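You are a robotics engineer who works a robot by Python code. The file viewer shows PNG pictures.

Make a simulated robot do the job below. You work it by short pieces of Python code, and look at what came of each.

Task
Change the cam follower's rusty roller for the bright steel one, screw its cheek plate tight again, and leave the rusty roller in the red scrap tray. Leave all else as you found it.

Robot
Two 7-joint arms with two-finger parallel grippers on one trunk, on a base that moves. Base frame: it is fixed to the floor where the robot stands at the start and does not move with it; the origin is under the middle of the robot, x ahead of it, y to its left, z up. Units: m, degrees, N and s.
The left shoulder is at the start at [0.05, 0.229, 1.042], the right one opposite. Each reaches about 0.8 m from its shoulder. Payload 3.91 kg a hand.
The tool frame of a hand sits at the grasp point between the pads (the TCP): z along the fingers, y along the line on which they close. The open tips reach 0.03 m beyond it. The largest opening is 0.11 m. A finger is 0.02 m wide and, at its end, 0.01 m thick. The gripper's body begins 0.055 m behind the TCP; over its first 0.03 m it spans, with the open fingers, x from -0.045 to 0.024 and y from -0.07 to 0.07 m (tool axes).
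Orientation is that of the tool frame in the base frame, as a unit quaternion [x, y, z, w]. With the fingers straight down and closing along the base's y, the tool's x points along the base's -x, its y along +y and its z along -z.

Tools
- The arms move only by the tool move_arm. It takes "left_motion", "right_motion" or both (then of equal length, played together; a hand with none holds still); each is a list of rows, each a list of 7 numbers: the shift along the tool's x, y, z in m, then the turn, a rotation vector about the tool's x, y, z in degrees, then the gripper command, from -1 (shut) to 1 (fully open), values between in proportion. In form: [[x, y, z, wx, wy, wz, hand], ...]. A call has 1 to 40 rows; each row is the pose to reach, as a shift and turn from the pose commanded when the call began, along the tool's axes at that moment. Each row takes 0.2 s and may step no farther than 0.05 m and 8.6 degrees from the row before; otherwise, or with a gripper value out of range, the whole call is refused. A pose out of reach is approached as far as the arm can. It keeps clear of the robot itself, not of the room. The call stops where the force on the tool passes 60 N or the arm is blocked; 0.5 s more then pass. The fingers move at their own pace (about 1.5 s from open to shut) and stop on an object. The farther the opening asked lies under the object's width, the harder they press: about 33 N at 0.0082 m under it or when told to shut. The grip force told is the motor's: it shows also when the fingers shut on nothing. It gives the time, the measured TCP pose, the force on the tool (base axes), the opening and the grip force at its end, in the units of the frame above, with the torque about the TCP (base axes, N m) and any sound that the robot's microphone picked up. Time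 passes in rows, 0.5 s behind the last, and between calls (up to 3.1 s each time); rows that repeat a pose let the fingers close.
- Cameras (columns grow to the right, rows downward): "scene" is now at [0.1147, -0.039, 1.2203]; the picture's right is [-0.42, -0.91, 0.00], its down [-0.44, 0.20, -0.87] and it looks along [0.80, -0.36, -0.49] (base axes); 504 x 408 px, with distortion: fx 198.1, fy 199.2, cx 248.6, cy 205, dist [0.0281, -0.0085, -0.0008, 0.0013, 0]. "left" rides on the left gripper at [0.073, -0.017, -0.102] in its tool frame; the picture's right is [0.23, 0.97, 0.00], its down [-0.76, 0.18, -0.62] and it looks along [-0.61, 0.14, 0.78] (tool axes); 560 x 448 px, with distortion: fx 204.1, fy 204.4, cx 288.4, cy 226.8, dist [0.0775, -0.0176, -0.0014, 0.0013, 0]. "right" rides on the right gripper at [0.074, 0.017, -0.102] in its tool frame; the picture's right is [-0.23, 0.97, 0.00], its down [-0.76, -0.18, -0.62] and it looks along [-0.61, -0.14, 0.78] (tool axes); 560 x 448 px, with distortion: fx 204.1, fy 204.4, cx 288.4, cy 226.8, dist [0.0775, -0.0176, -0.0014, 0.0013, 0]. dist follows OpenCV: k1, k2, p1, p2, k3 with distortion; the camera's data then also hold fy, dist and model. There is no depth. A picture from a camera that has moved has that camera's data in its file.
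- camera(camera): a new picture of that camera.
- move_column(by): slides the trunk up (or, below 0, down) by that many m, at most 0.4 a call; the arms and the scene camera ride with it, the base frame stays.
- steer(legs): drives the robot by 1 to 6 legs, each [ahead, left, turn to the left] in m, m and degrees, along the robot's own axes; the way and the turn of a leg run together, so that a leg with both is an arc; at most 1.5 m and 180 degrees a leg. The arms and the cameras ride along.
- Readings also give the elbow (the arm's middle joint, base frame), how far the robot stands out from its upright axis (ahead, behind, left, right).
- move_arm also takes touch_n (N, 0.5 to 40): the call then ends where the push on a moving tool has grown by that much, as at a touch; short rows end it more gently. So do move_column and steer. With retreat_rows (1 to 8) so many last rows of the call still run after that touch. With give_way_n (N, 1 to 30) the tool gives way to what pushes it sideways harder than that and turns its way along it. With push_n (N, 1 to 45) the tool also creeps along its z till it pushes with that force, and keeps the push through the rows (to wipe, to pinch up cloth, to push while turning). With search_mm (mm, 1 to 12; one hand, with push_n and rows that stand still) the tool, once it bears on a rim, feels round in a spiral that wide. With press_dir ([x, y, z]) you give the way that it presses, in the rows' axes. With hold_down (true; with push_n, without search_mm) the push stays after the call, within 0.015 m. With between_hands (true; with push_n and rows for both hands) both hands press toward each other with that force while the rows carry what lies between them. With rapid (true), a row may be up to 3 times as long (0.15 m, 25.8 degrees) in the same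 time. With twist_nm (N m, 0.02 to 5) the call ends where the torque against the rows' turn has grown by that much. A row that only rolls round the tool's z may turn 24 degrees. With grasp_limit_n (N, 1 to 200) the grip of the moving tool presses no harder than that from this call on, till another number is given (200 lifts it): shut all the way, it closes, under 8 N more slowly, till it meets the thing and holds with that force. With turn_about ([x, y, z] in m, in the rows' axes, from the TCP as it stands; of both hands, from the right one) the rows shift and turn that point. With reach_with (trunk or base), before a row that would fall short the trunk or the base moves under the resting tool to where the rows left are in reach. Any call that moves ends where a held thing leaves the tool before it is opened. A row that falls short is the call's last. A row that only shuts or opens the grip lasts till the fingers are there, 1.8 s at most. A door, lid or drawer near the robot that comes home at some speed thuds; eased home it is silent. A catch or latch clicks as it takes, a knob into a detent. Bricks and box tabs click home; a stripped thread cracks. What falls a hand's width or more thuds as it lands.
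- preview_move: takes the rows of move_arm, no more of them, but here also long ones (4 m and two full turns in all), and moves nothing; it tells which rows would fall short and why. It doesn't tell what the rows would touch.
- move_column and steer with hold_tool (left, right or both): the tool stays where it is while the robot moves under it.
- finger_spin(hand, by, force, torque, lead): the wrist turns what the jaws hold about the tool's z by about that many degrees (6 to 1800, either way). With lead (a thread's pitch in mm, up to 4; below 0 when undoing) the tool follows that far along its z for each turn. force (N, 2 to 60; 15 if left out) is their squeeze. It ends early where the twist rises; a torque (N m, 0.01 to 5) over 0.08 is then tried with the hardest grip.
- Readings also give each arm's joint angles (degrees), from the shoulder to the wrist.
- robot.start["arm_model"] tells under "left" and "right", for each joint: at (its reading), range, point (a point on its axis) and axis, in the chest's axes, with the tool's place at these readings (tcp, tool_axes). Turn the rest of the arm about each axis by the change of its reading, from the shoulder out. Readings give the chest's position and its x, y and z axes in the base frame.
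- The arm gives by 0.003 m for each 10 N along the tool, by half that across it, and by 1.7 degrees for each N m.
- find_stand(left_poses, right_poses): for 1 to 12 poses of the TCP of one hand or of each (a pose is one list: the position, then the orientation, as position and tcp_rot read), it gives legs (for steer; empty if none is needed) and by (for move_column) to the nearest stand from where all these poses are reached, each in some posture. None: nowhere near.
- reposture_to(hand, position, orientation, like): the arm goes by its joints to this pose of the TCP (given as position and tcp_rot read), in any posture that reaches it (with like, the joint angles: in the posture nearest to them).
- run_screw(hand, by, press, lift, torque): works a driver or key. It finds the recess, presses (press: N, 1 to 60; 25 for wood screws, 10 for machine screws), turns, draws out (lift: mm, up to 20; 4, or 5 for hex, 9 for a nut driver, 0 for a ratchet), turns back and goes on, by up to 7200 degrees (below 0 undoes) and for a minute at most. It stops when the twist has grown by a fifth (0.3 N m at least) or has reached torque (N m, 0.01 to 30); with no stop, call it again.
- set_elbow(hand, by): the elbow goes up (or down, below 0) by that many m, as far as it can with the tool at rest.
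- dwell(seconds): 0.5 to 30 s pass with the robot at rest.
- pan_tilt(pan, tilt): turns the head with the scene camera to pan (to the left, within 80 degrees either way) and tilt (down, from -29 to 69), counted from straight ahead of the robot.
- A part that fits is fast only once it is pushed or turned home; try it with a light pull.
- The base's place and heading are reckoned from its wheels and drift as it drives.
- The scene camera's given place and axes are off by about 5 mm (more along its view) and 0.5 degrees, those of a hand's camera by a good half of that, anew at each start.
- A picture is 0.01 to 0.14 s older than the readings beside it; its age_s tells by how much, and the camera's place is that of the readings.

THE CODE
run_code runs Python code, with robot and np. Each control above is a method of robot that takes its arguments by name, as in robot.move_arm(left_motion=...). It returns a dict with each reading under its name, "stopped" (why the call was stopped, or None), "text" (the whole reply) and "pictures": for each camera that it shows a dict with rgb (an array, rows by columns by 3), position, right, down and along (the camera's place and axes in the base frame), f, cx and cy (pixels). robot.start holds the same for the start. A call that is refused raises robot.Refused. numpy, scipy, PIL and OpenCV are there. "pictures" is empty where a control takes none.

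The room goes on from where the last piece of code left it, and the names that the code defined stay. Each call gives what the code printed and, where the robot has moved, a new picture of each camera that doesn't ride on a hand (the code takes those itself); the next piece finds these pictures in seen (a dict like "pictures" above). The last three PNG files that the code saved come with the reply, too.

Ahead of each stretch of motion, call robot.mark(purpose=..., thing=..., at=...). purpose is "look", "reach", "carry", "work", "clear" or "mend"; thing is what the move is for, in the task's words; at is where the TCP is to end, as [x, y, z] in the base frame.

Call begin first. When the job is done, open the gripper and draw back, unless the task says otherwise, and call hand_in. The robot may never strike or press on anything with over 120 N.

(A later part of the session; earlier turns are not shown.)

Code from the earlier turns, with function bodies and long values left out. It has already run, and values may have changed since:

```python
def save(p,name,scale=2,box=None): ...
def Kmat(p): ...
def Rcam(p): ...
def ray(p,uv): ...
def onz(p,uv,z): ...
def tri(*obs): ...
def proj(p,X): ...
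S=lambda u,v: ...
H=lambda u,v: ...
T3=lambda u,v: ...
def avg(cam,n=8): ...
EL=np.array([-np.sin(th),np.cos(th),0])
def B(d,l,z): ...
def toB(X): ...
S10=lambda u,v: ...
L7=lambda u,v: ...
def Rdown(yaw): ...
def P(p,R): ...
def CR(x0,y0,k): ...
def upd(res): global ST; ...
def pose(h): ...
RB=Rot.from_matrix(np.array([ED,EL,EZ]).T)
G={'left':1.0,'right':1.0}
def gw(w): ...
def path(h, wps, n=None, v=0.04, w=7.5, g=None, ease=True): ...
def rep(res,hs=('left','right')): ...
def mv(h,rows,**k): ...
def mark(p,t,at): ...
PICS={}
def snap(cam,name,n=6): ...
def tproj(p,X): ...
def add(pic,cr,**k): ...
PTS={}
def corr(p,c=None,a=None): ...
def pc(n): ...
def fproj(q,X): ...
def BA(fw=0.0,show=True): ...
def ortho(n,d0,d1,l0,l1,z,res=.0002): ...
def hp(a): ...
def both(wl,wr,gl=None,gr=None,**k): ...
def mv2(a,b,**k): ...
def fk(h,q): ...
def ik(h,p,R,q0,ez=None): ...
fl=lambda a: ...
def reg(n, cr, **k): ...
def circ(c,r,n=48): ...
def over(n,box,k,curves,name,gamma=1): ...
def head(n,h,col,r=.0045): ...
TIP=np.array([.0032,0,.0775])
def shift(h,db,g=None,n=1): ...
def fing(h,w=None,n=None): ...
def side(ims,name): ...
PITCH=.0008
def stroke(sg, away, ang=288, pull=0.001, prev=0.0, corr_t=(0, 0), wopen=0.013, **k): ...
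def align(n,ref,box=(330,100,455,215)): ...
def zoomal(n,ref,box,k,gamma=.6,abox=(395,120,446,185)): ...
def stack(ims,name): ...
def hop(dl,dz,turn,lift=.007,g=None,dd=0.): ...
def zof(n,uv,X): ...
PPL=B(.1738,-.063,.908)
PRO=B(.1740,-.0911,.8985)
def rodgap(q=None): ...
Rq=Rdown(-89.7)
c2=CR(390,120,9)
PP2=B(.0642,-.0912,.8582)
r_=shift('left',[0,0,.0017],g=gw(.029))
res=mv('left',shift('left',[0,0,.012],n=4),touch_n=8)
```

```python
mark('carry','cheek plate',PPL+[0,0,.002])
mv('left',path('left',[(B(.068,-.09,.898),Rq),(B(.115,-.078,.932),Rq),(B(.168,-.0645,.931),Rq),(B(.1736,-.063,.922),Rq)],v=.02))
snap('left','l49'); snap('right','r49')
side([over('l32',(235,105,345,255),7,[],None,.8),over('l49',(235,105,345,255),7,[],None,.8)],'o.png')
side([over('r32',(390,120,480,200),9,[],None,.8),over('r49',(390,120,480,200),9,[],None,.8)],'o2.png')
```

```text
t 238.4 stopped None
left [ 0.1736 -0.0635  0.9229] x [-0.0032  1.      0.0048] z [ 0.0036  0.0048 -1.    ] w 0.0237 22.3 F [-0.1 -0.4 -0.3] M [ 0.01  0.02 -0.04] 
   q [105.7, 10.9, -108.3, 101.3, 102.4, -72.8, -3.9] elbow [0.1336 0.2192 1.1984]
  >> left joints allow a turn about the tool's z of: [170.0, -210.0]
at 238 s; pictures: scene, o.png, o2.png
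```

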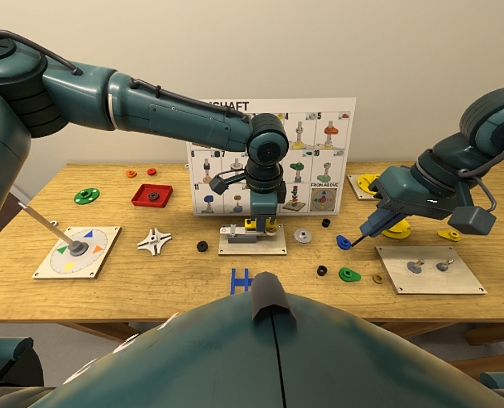

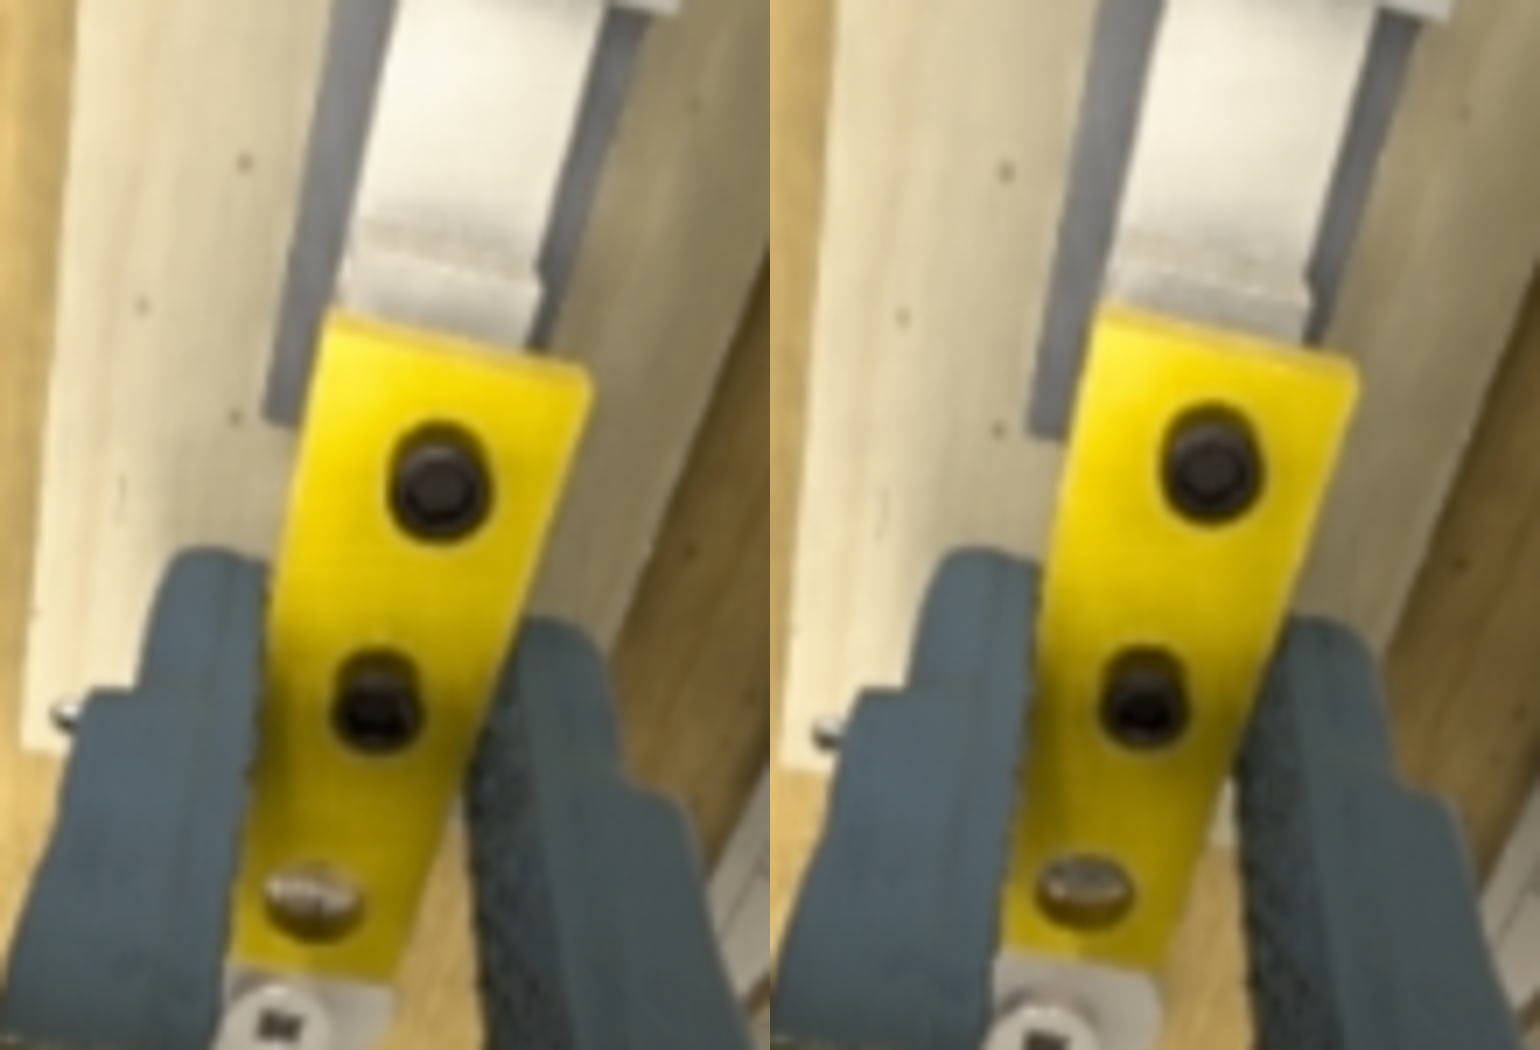

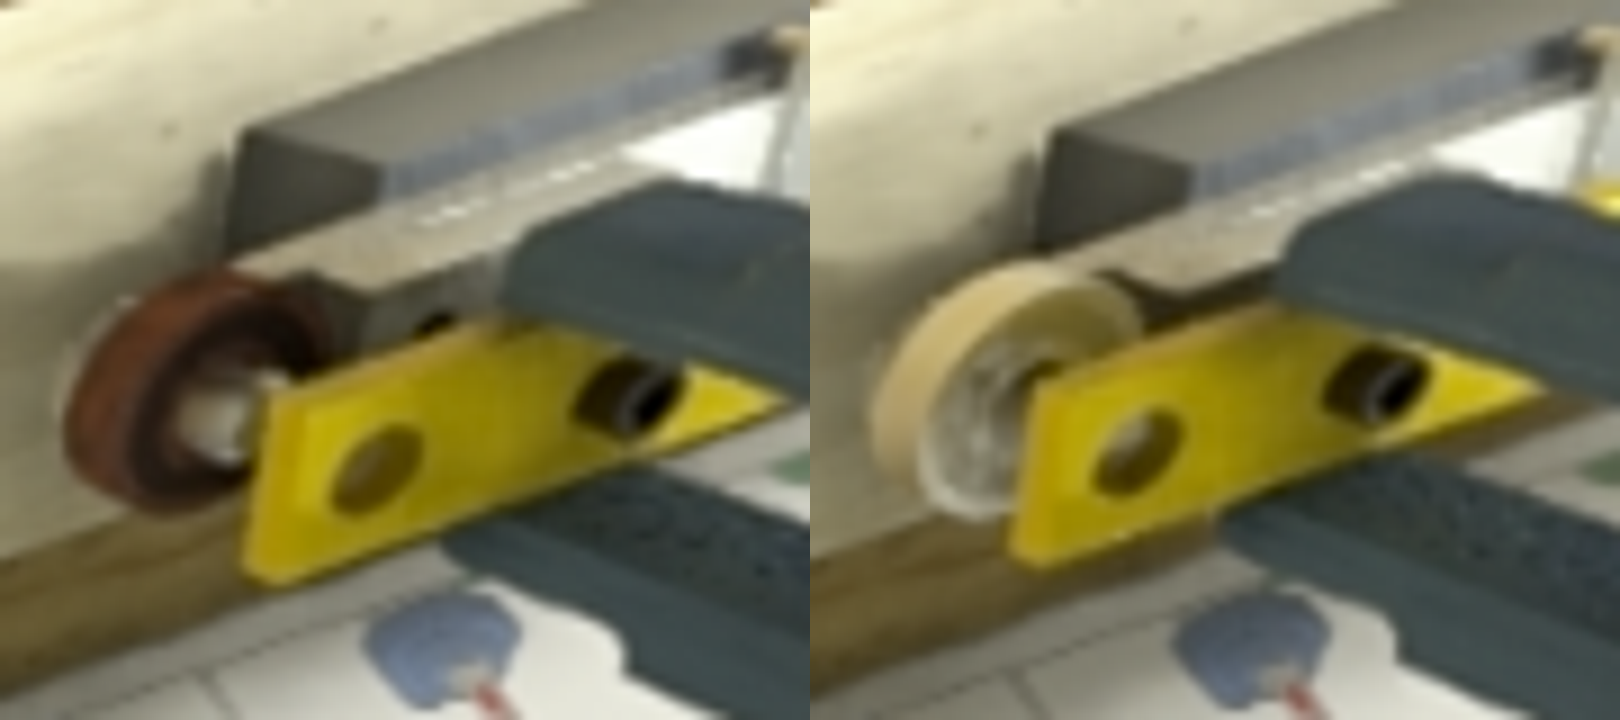

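```python
c=CR(235,105,7)
reg('l32',c,sp2=(245,162),sp1=(142,304),sp3=(236,417),gdisc=(279,1027)); reg('l49',c,sp2=(237,172),sp1=(133,317),sp3=(228,430),gdisc=(277,1045))
reg('r32',c2,sp3=(169,129),sp2=(380,22)); reg('r49',c2,sp3=(169,129),sp2=(380,22))
for ln,rn,hl,hr,sl,sr,sL,cl in (('l32','r32',(314,904),(376,472),(377,714),(650,399),(438,492),((332,328),(594,391))),('l49','r49',(315,892),(328,452),(373,709),(590,388),(442,473),((330,318),(590,380)))):
    h,e=tri((pc(ln),c(*hl)),(pc(rn),c2(*hr))); s_,e2=tri((pc(ln),c(*sl)),(pc(rn),c2(*sr)))
    print('hole',toB(h),e[0].round(4),'R',toB(s_),e2[0].round(4),'L',toB(onz(pc(ln),c(*sL),s_[2])),'end',np.mean([toB(onz(pc(ln),c(*u),h[2])) for u in cl],0))
print([toB(PTS[n]) for n in ('pin','scR','scL')],toB((PTS['plFL']+PTS['plBL'])/2))
```

```text
reg l32 [ 0.03 -0.43  0.08  1.72  0.14  0.16] [-0.08  0.04  0.15  0.02 -0.05 -0.09 -0.01 -0.1 ]
reg l49 [-0.46  0.1  -0.31 -0.89 -2.02  0.22] [-0.11 -0.05  0.04 -0.08  0.09  0.01 -0.17  0.19]
reg r32 [ 0.38 -0.2  -0.32  1.57  2.6   0.49] [ 0.03 -0.19  0.09  0.12]
reg r49 [ 0.3   0.21 -0.07 -0.83  1.51  1.45] [ 0.04 -0.11  0.06  0.18]
hole [ 0.1739 -0.0913  0.9038] 0.0004 R [ 0.1738 -0.0609  0.9094] 0.0 L [ 0.1737 -0.0372  0.9094] end [ 0.1736 -0.0274  0.9038]
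hole [ 0.1738 -0.0914  0.8964] 0.0002 R [ 0.1738 -0.0618  0.9026] 0.0002 L [ 0.174  -0.0364  0.9026] end [ 0.1737 -0.0276  0.8964]
[array([ 0.1737, -0.0911,  0.8841]), array([ 0.1735, -0.0613,  0.8883]), array([ 0.1733, -0.0371,  0.8889])] [ 0.1731 -0.0271  0.8836]
at 238 s; pictures: none, as the robot has not moved
```

```python
p,R=pose('left')
rows=[fl([*R.inv().apply(RB.apply([-.0003,.0001,-z])),0,0,0,-1]) for z in (.003,.0055,.0075,.009,.0105,.012,.0135,.015,.016)]
mv('left',rows,touch_n=5)
snap('left','l50'); snap('right','r50')
side([over('l31',(235,105,345,255),7,[],None,.8),over('l50',(235,105,345,255),7,[],None,.8)],'o.png')
side([over('r31',(390,120,480,200),9,[],None,.8),over('r50',(390,120,480,200),9,[],None,.8)],'o2.png')
```

```text
t 240.9 stopped stopped in row 9 (left hand): the force on the tool changed by as much as was asked; the commanded pose now lies on the row's line, as far along as the tool got
left [ 0.1731 -0.0634  0.9109] x [-0.0032  1.      0.0048] z [ 0.0036  0.0048 -1.    ] w 0.0237 21.6 F [0.6 0.4 0.1] M [ 0.04 -0.02 -0.01] 
   q [104.4, 10.6, -109.1, 101.3, 100.9, -71.8, -3.3] elbow [0.1332 0.2196 1.1894]
  >> left joints allow a turn about the tool's z of: [170.0, -210.0]
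  >> stopped in row 9 (left hand): the force on the tool changed by as much as was asked; the commanded pose now lies on the row's line, as far along as the tool got
at 241 s; pictures: scene, o.png, o2.png
```

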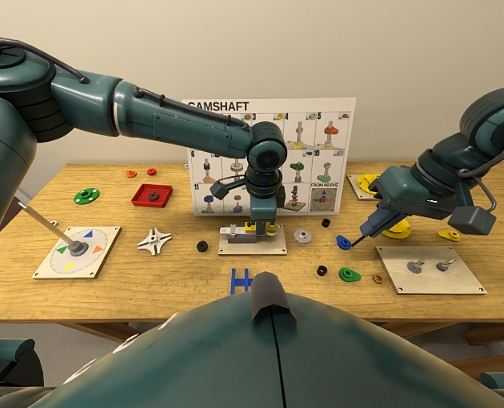

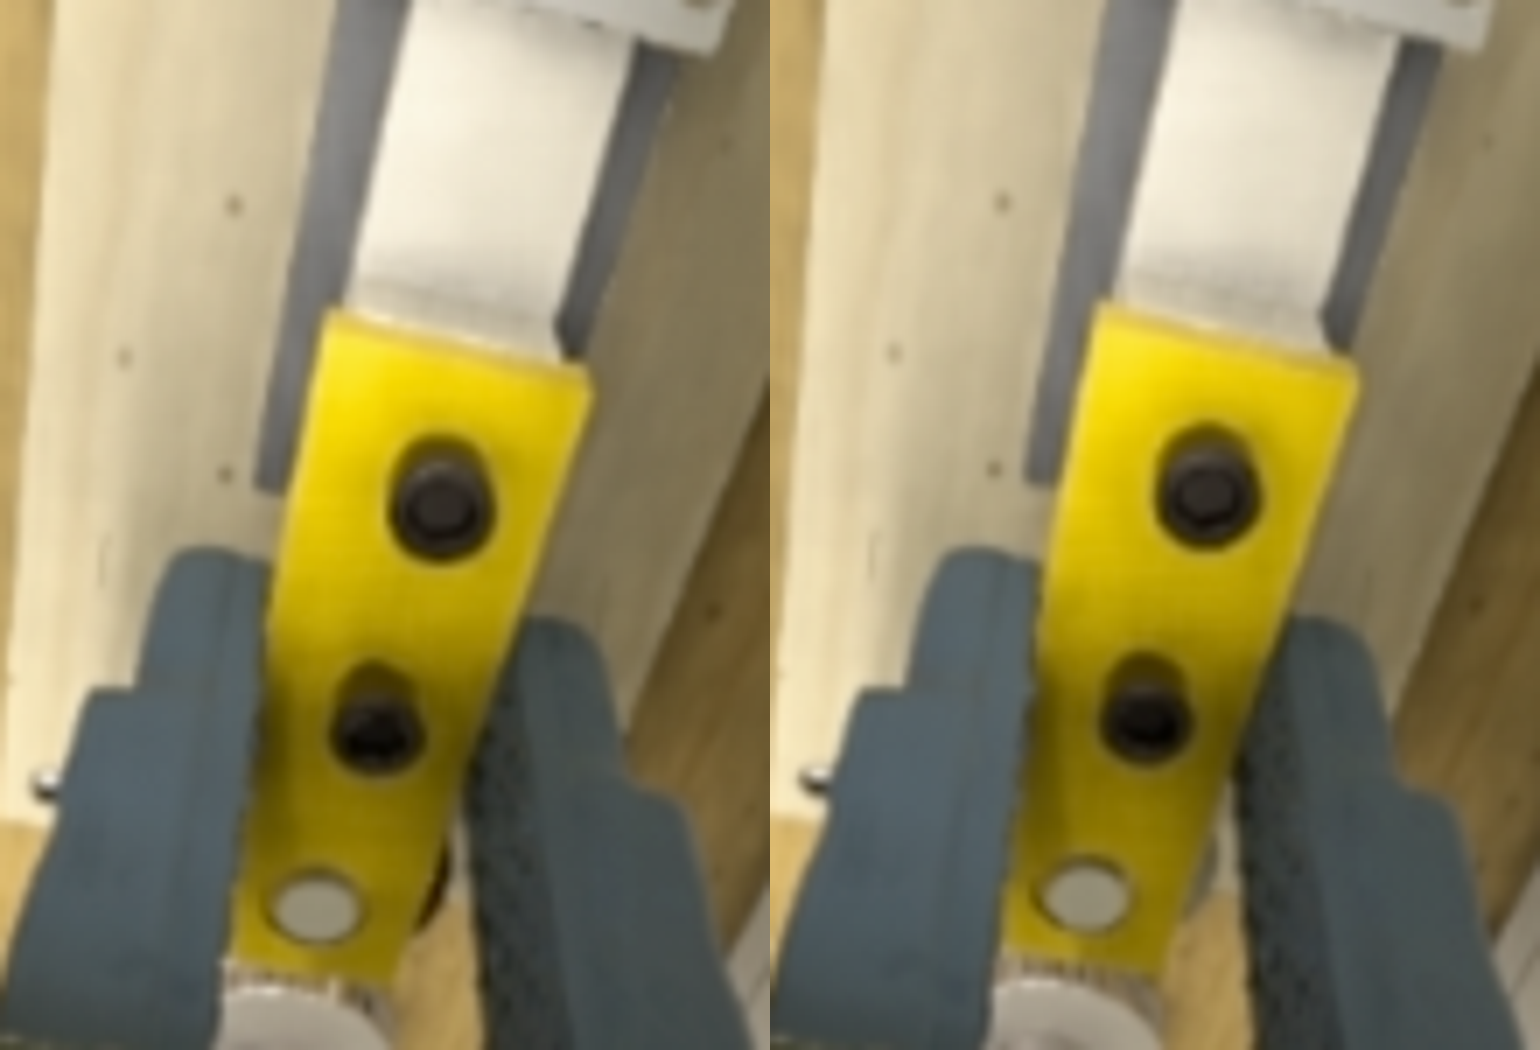

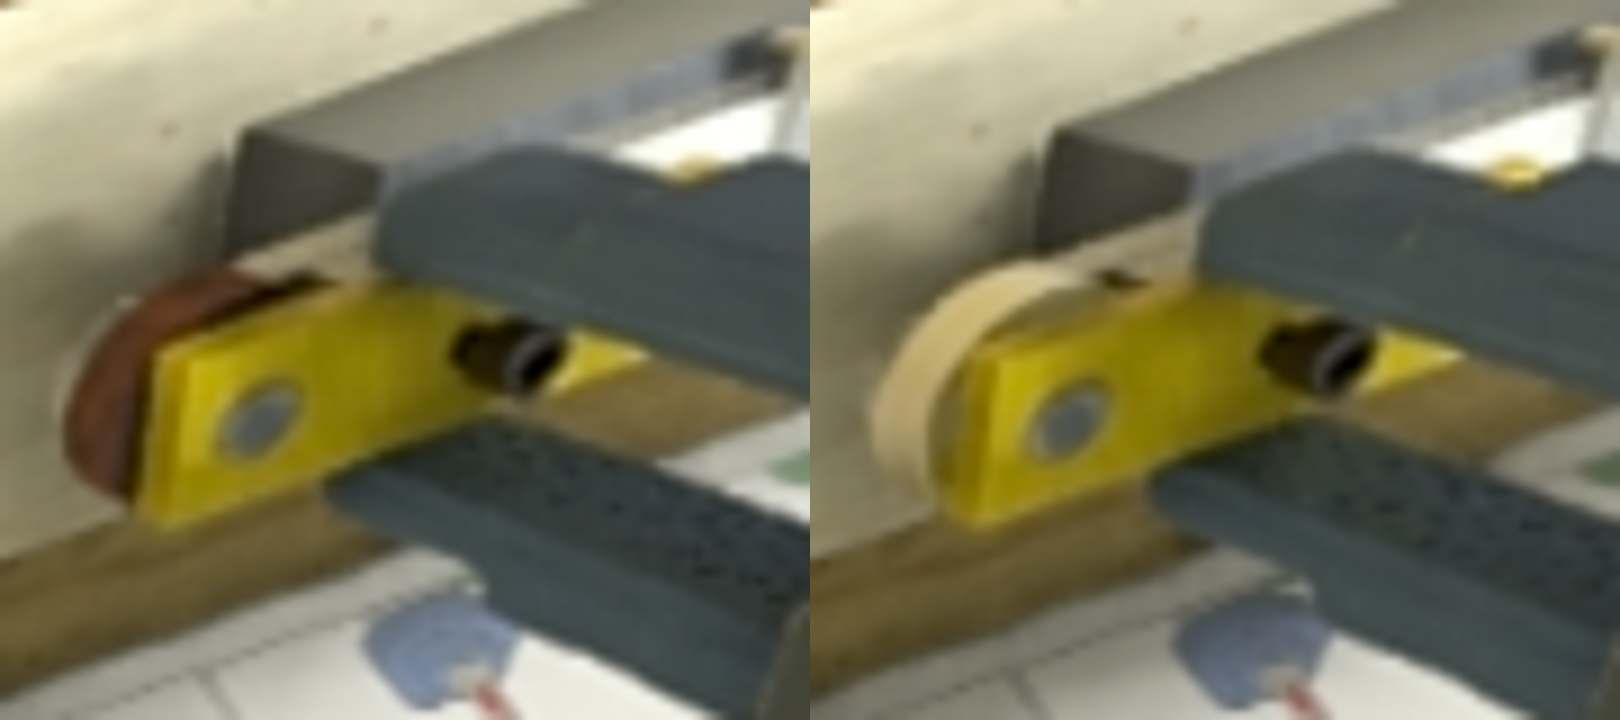

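```python
p,R=pose('left')
PRs=PTS['scR']*[1,1,0]+[0,0,.918]
mark('reach','cheek plate screw',PRs)
tv=lambda v:fl(R.inv().apply(RB.apply(v)))
rows=[[0,0,0,0,0,0,gw(.03)],tv([0,.0005,.005])+[0,0,0,gw(.03)],tv([0,.001,.0083])+[0,0,0,gw(.03)],tv([0,.001,.0083])+[0,0,0,gw(.013)]]
rows+=[tv([0,.001 if i<6 else .0019,.0083])+[0,0,-24.*i,gw(.013)] for i in range(1,7)]
mv('left',rows,grasp_limit_n=15)
snap('left','l51'); snap('right','r51')
side([over('l21',(255,155,325,225),8,[],None,.6),over('l51',(255,155,325,225),8,[],None,.6)],'o.png')
stack([zoomal(n,'r17',(430,143,490,169),12,abox=(370,105,425,140)) for n in ('r17','r27','r51')],'o2.png')
```

```text
t 244.5 stopped None
left [ 0.1738 -0.0622  0.9171] x [-0.5798 -0.8147 -0.0026] z [ 0.0005  0.0028 -1.    ] w 0.0144 0.1 F [-0.   0.1  0.6] M [0.01 0.02 0.  ] 
   q [115.0, 6.8, -119.3, 101.4, 112.2, -61.8, 136.9] elbow [0.12   0.1988 1.2435]
  >> left joints allow a turn about the tool's z of: [310.0, -60.0]
at 244 s; pictures: scene, o.png, o2.png
```

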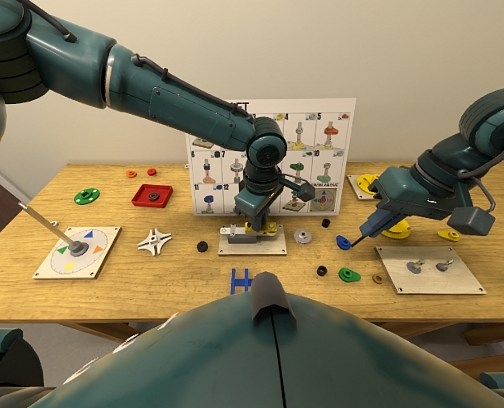

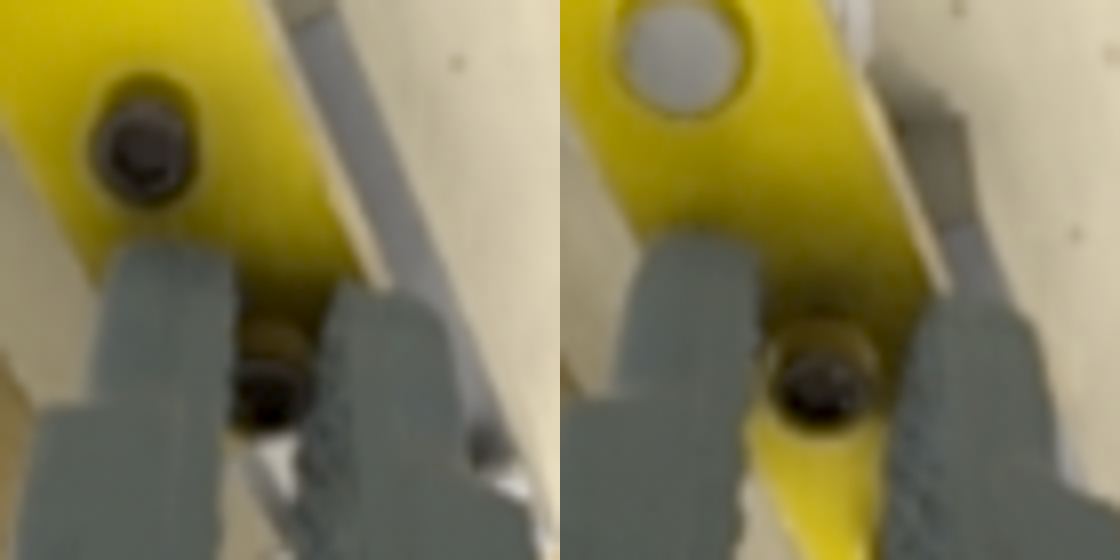

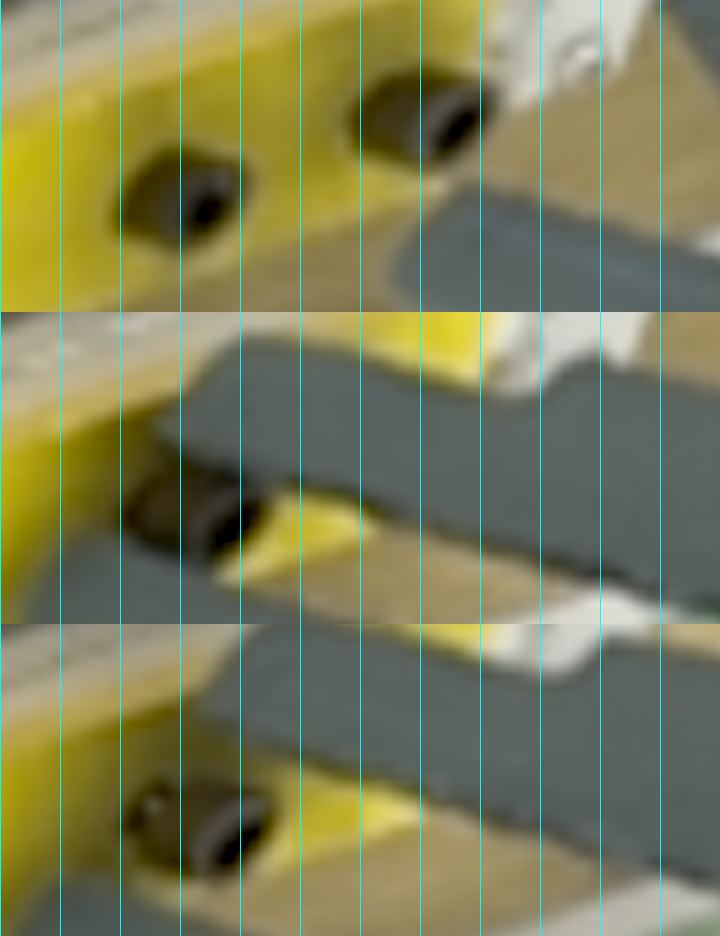

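```python
def upstroke(away,push=.0007,corr_t=(0,0),ang=288,back=True,**k):
    p,R=pose('left'); aw=R.inv().apply(EL*away); n=int(np.ceil(ang/24)); go=gw(.013); cx,cy=corr_t; ld=PITCH*ang/360
    rows=([[cx,cy,0,0,0,0,go]] if (cx or cy) else [])+[[cx,cy,0,0,0,0,-1]]
    for i in range(1,n+1): rows.append([cx,cy,ld*i/n+push*min(1,i/2),0,0,ang*i/n,-1])
    res=upd(robot.move_arm(left_motion=[fl(r) for r in rows],**k)); G['left']=-1
    p,R2=pose('left'); print('t',res['clock'],res['stopped'],toB(p),'w',res['left_gripper_width'],res['left_gripper_force'],'F',RB.inv().apply(res['left_wrist_force']).round(1),'Mz',res['left_moment'][2],'j7',res['left_joint angles'][6],[x for x in res['text'].split('\n') if 'sound' in x or 'heard' in x])
    if back and not res['stopped']: goback(away,push,ang)
    return res
def goback(away,push=.0007,ang=288,db=(0,0,0)):
    p,R=pose('left'); aw=R.inv().apply(EL*away); n=int(np.ceil(ang/24)); go=gw(.013); c_=R.inv().apply(RB.apply(db))
    rows=[[0,0,0,0,0,0,go]]+[[c_[0]*i/n+aw[0]*(i<n),c_[1]*i/n+aw[1]*(i<n),c_[2]*i/n-push*min(1,i/3),0,0,-ang*i/n,go] for i in range(1,n+1)]
    res=upd(robot.move_arm(left_motion=[fl(r) for r in rows])); G['left']=go
    if res['stopped']: print(res['stopped'])
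mark('work','cheek plate screw',PRs-[0,0,.003])
AB=(370,105,425,140)
res=upstroke(-.001,corr_t=(.0003,-.0003),twist_nm=.12); snap('right','r52')
if not res['stopped']:
    res=upstroke(-.001,twist_nm=.12)
snap('right','r53'); snap('left','l53')
stack([zoomal(n,'r17',(430,143,490,169),12,abox=AB) for n in ('r17','r51','r52','r53')],'o2.png')
```

```text
t 248.2 None [ 0.1743 -0.0621  0.9167] w 0.0087 23.1 F [-0.1  0.1 -0.3] Mz -0.01 j7 -147.4 []
t 254.9 None [ 0.1744 -0.0624  0.9168] w 0.0088 19.4 F [ 2.5 -0.8  0.4] Mz 0.04 j7 -146.7 []
at 258 s; pictures: scene, o2.png
```

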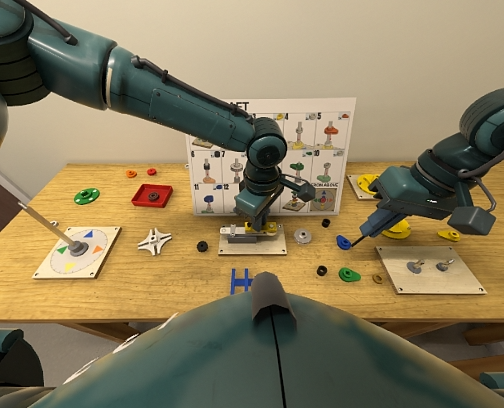

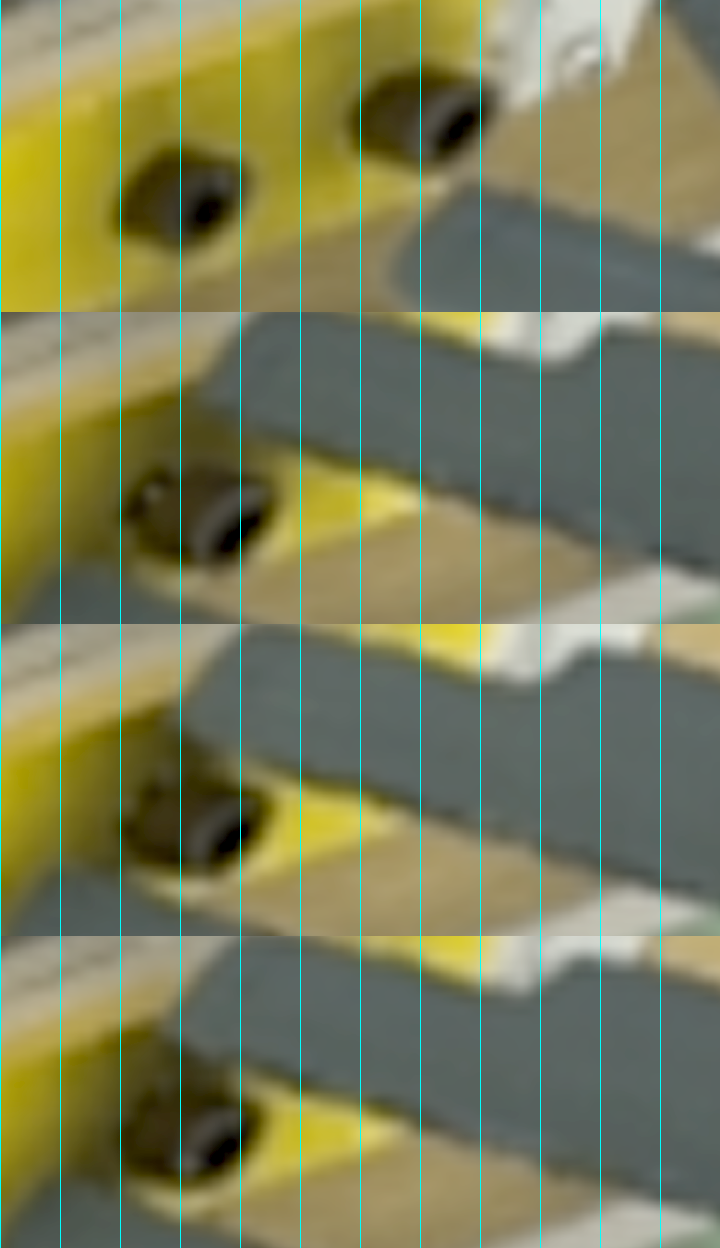

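```python
p,R=pose('left'); ct=R.inv().apply(RB.apply([.0004,0,0]))[:2]
names=[]
for i in range(3):
    res=upstroke(-.001,push=.0002,corr_t=tuple(ct) if i==0 else (0,0),back=False,twist_nm=.09)
    if res['stopped'] or abs(res['left_moment'][2])>.08 or i==2: break
    goback(-.001,push=.0002); snap('right','r54_%d'%i); names.append('r54_%d'%i)
rep(res,('left',)); snap('left','l55'); snap('right','r55')
stack([zoomal(n,'r17',(430,143,490,169),12,abox=AB) for n in ['r17']+names+['r55']],'o2.png'); over('l55',(245,145,335,235),10,[],'o.png',.6)
```

```text
t 261.9 None [ 0.1734 -0.0624  0.9164] w 0.0094 17.5 F [ 2.  -1.  -0.1] Mz 0.04 j7 -146.7 []
t 268.4 None [ 0.1741 -0.0633  0.9164] w 0.0089 19.3 F [ 0.3 -0.  -0.4] Mz 0.02 j7 -146.6 []
t 275.2 None [ 0.174  -0.0632  0.9163] w 0.0084 16.5 F [ 0.1 -1.1  2.8] Mz 0.13 j7 -146.7 []
t 275.2 stopped None
left [ 0.174  -0.0632  0.9163] x [ 0.5911 -0.8066  0.0005] z [ 0.0025  0.0012 -1.    ] w 0.0084 16.5 F [ 0.1 -1.1  2.8] M [-0.04  0.04  0.13] 
   q [98.3, 13.0, -101.6, 101.5, 96.0, -79.1, -146.7] elbow [0.1373 0.2301 1.1589]
  >> left joints allow a turn about the tool's z of: [20.0, -350.0]
at 275 s; pictures: scene, o2.png, o.png
```

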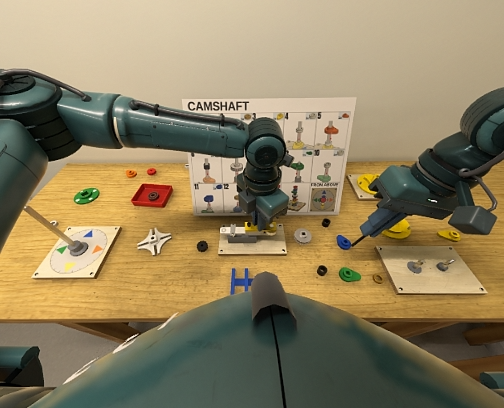

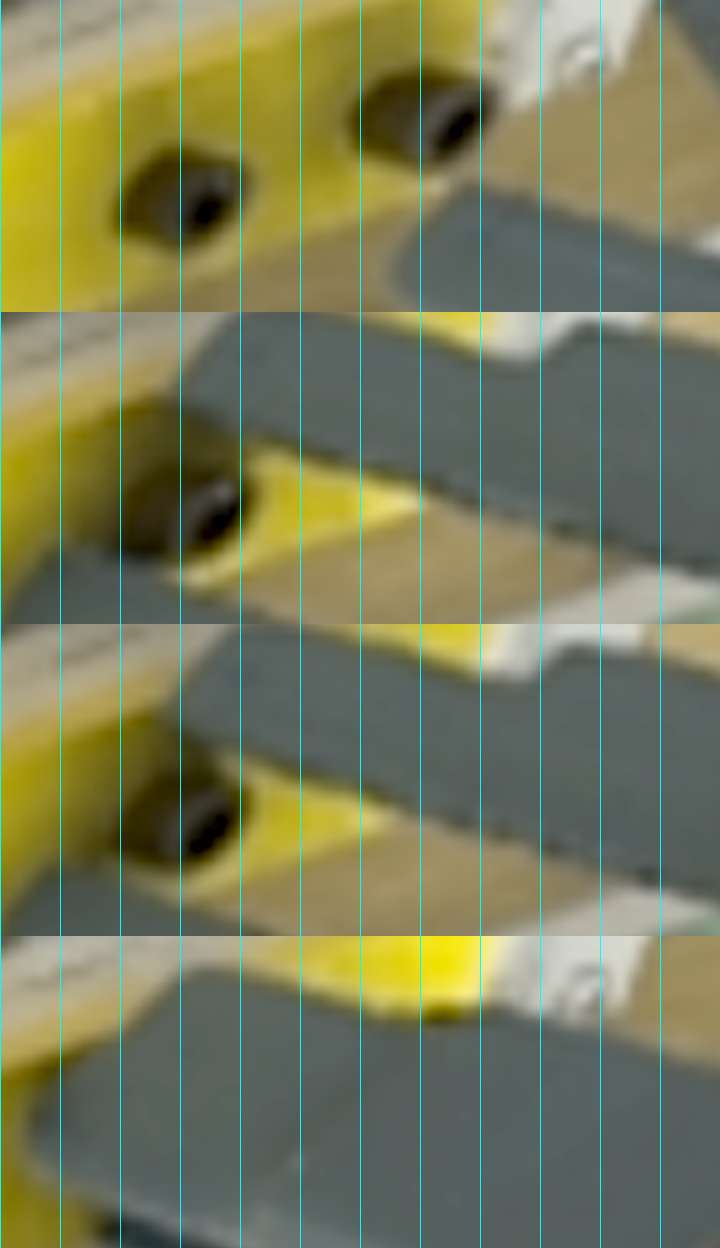

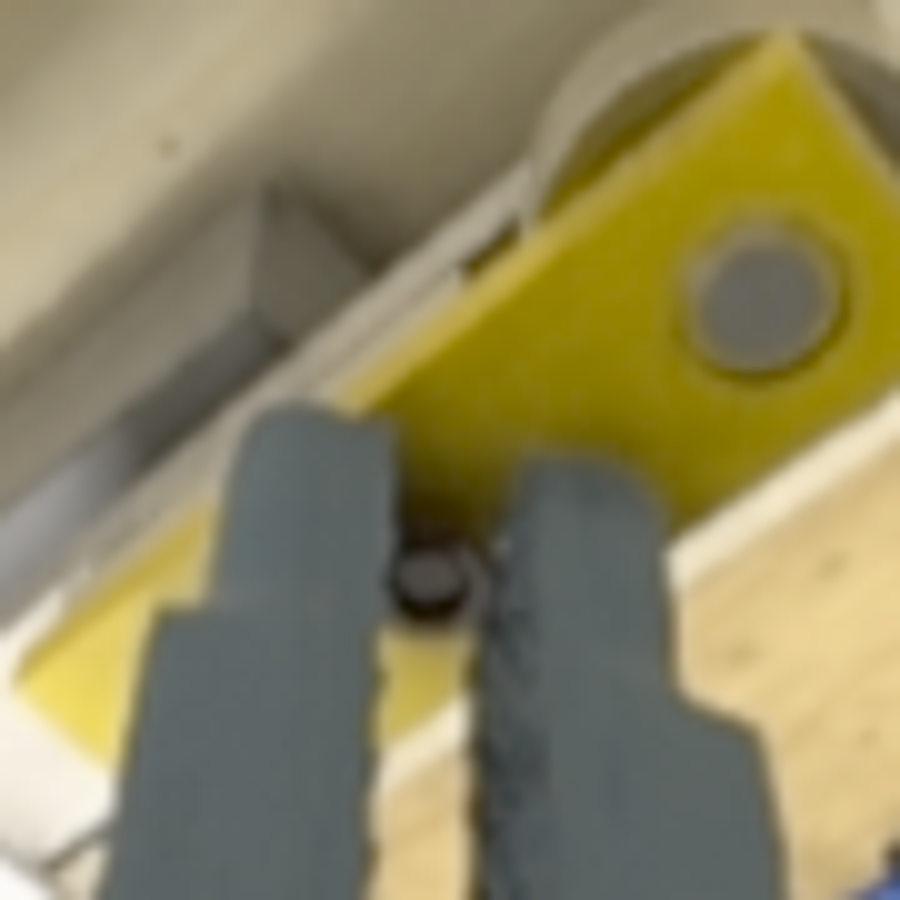

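```python
PLs=PTS['scL']*[1,1,0]+[0,0,.918]
mark('reach','cheek plate screw',PLs)
mv('left',hop(.024,.003,-288,lift=.0105,dd=-.0002))
snap('left','l56'); snap('right','r56')
side([over('l53',(255,155,325,225),8,[],None,.6),over('l56',(255,155,325,225),8,[],None,.6)],'o.png')
stack([zoomal(n,'r17',(430,141,490,169),12,abox=AB) for n in ('r17','r21','r56')],'o2.png')
```

```text
t 279.2 stopped None
left [ 0.1726 -0.0379  0.9176] x [-0.5886 -0.8084 -0.0032] z [-0.0006  0.0044 -1.    ] w 0.0136 0.1 F [ 0.4 -0.3 -0.9] M [-0.   -0.02  0.02] 
   q [114.8, 11.4, -119.2, 104.8, 110.0, -62.7, 136.0] elbow [0.1182 0.2224 1.24  ]
  >> left joints allow a turn about the tool's z of: [310.0, -60.0]
at 279 s; pictures: scene, o.png, o2.png
```

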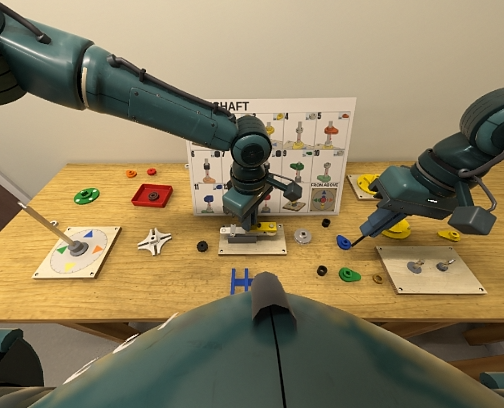

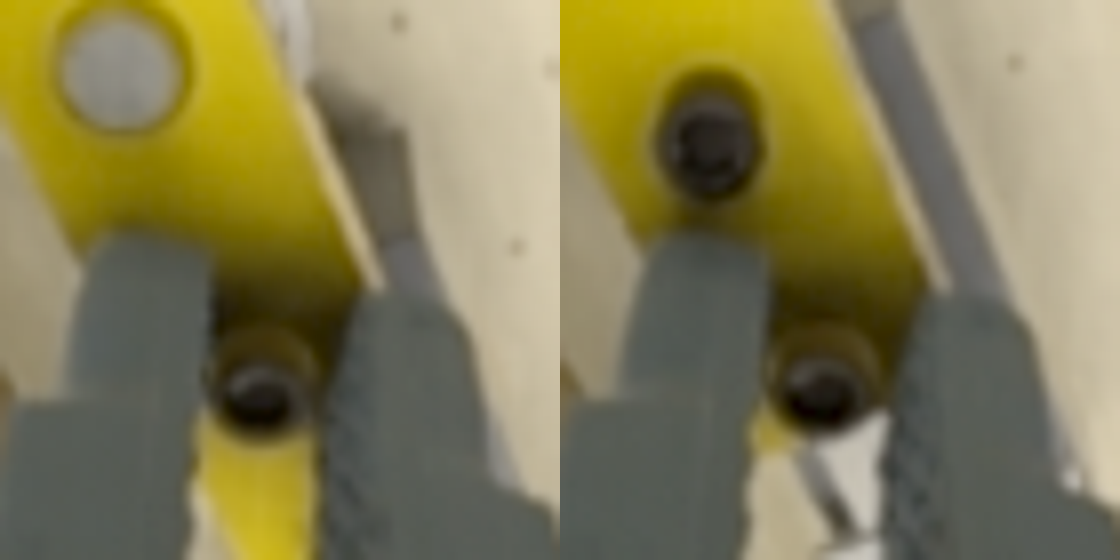

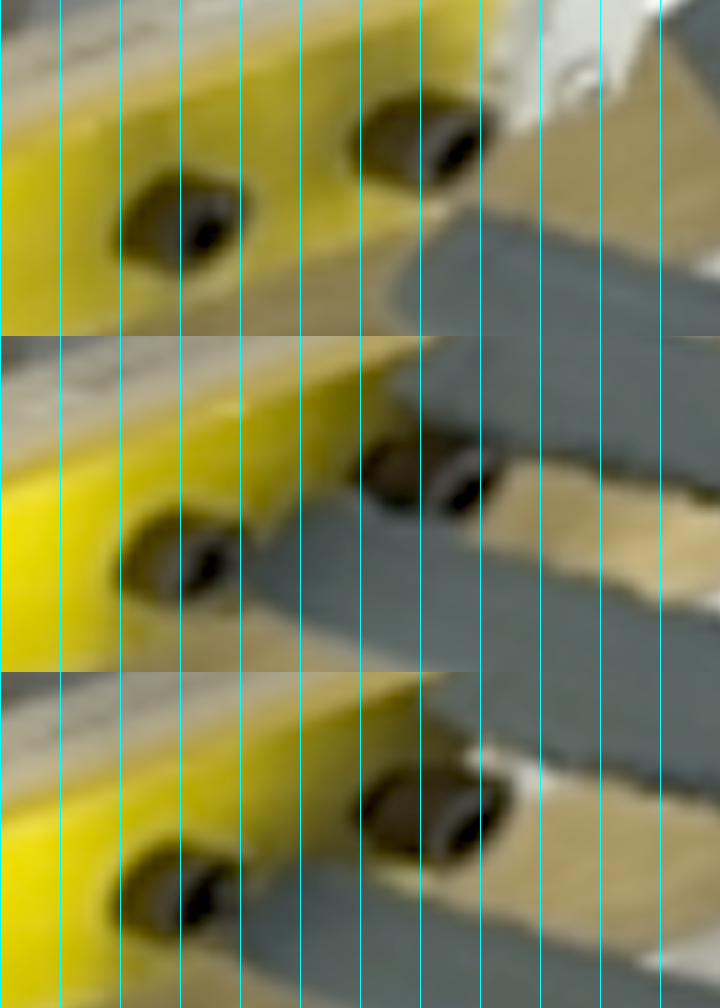

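```python
mark('work','cheek plate screw',PLs-[0,0,.003])
names=[]
for i in range(5):
    pu=.0007 if i<2 else .0002
    res=upstroke(.001,push=pu,corr_t=(0,-.0003) if i==0 else (0,0),back=False,twist_nm=.11)
    if res['stopped'] or abs(res['left_moment'][2])>.09 or i==4: break
    goback(.001,push=pu); snap('right','r57_%d'%i); names.append('r57_%d'%i)
rep(res,('left',)); snap('left','l58'); snap('right','r58')
stack([zoomal(n,'r17',(430,143,490,166),12,abox=AB) for n in ['r56']+names],'o2.png')
```

```text
t 282.9 None [ 0.173  -0.0393  0.9172] w 0.0093 18.7 F [ 0.4 -0.2  2.9] Mz 0.01 j7 -148.0 []
t 289.4 None [ 0.1751 -0.0378  0.9173] w 0.0088 20.5 F [0.4 2.8 2.4] Mz 0.03 j7 -147.9 []
t 296.2 None [ 0.1736 -0.0373  0.9167] w 0.0086 18.1 F [ 0.7  0.2 -0.2] Mz -0.01 j7 -147.9 []
t 302.7 None [ 0.1737 -0.0375  0.9164] w 0.0091 19.5 F [-0.7 -0.6 -1. ] Mz 0.01 j7 -147.6 []
t 309.2 None [ 0.1737 -0.0375  0.9162] w 0.0093 16.8 F [ 0.1  0.1 -0.8] Mz 0.02 j7 -147.8 []
t 309.2 stopped None
left [ 0.1737 -0.0375  0.9162] x [ 0.5866 -0.8099  0.0005] z [ 0.0026  0.0012 -1.    ] w 0.0093 16.8 F [ 0.1  0.1 -0.8] M [0.01 0.02 0.02] 
   q [98.7, 17.2, -102.2, 104.8, 95.6, -78.8, -147.8] elbow [0.1341 0.2529 1.161 ]
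  >> left joints allow a turn about the tool's z of: [20.0, -350.0]
at 309 s; pictures: scene, o2.png
```

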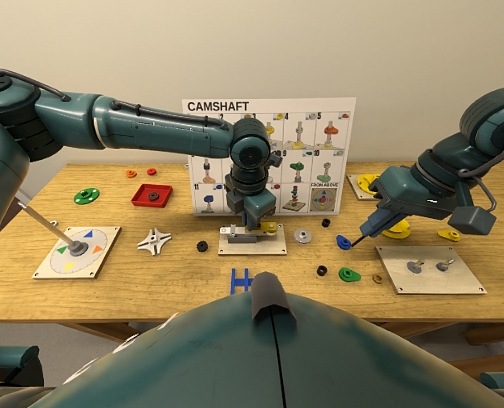

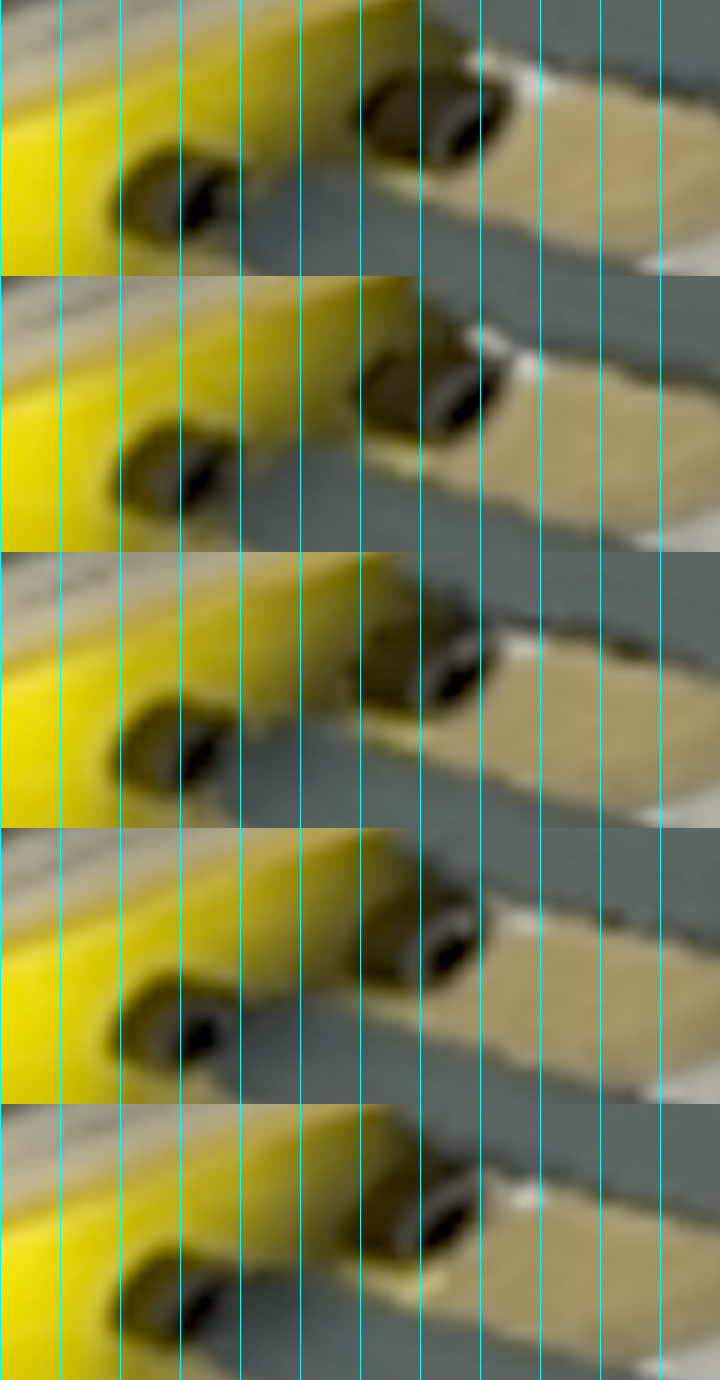

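```python
PLW=B(.17,.20,1.02)
mark('clear','cheek plate screw',PLW)
p,R=pose('left'); tv=lambda v:fl(R.inv().apply(RB.apply(v))); g=gw(.02)
mv('left',[[0,0,0,0,0,0,gw(.014)],tv([0,0,.01])+[0,0,-4,gw(.014)],tv([0,0,.025])+[0,0,-12,g]]+[tv([0,0,.025])+[0,0,-12-24.*i,g] for i in (1,2)])
PR=PTS['scL']*[1,1,0]+[0,0,.8965]-Rdown(-90).apply(TIP)
a,b=both([(B(.172,.09,.99),Rdown(-140)),(PLW,Rdown(-90))],[(B(.15,-.17,1.0),Rdown(-40)),(PR,Rdown(-90))])
t=robot.preview_move(left_motion=a,right_motion=b)['text']; print(len(a),t)
if t.startswith('every'):
    mark('reach','cheek plate screw',PR)
    mv2(a,b); print(rodgap())
    p,R=pose('right'); print('tip now',toB(p+R.apply(TIP)))
    snap('right','r59'); snap('scene','s59')
    side([over('r13',(250,125,325,200),10,[],None,.6),over('r59',(250,125,325,200),10,[],None,.6)],'o.png')
    save(PICS['s59'],'s.png',12,(215,190,300,260))
```

```text
t 311.1 stopped None
left [ 0.1733 -0.0373  0.9398] x [0.9939 0.1107 0.0018] z [ 0.0016  0.0023 -1.    ] w 0.02 0.1 F [ 1.  -0.8 -0.4] M [ 0.03 -0.   -0.02] 
   q [102.9, 17.2, -102.4, 105.0, 99.8, -78.9, -88.4] elbow [0.1317 0.2531 1.1872]
  >> left joints allow a turn about the tool's z of: [80.0, -290.0]
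14 every row is in reach
t 314.4 stopped None
left [0.1729 0.1994 1.0204] x [0.004  1.     0.0004] z [ 0.0028  0.0004 -1.    ] w 0.02 0.0 F [-0.3 -0.6  0. ] M [0.   0.   0.03] 
   q [120.1, 59.4, -108.3, 118.1, 106.9, -90.1, -34.1] elbow [-0.0105  0.4364  1.2043]
right [ 0.174  -0.0404  0.9745] x [0.0024 1.     0.0016] z [ 0.0012  0.0016 -1.    ] w 0.0043 32.7 F [-0.6  0.3 -0.5] M [ 0.02 -0.   -0.03] 
   q [91.1, 14.7, -83.4, 102.0, -87.6, 96.4, -2.3] elbow [ 0.142  -0.3344  1.1315]
  >> left joints allow a turn about the tool's z of: [140.0, -210.0]
  >> right joints allow a turn about the tool's z of: [170.0, -170.0]
0.22508923130512065
tip now [ 0.1741 -0.0371  0.897 ]
at 314 s; pictures: scene, o.png, s.png
```

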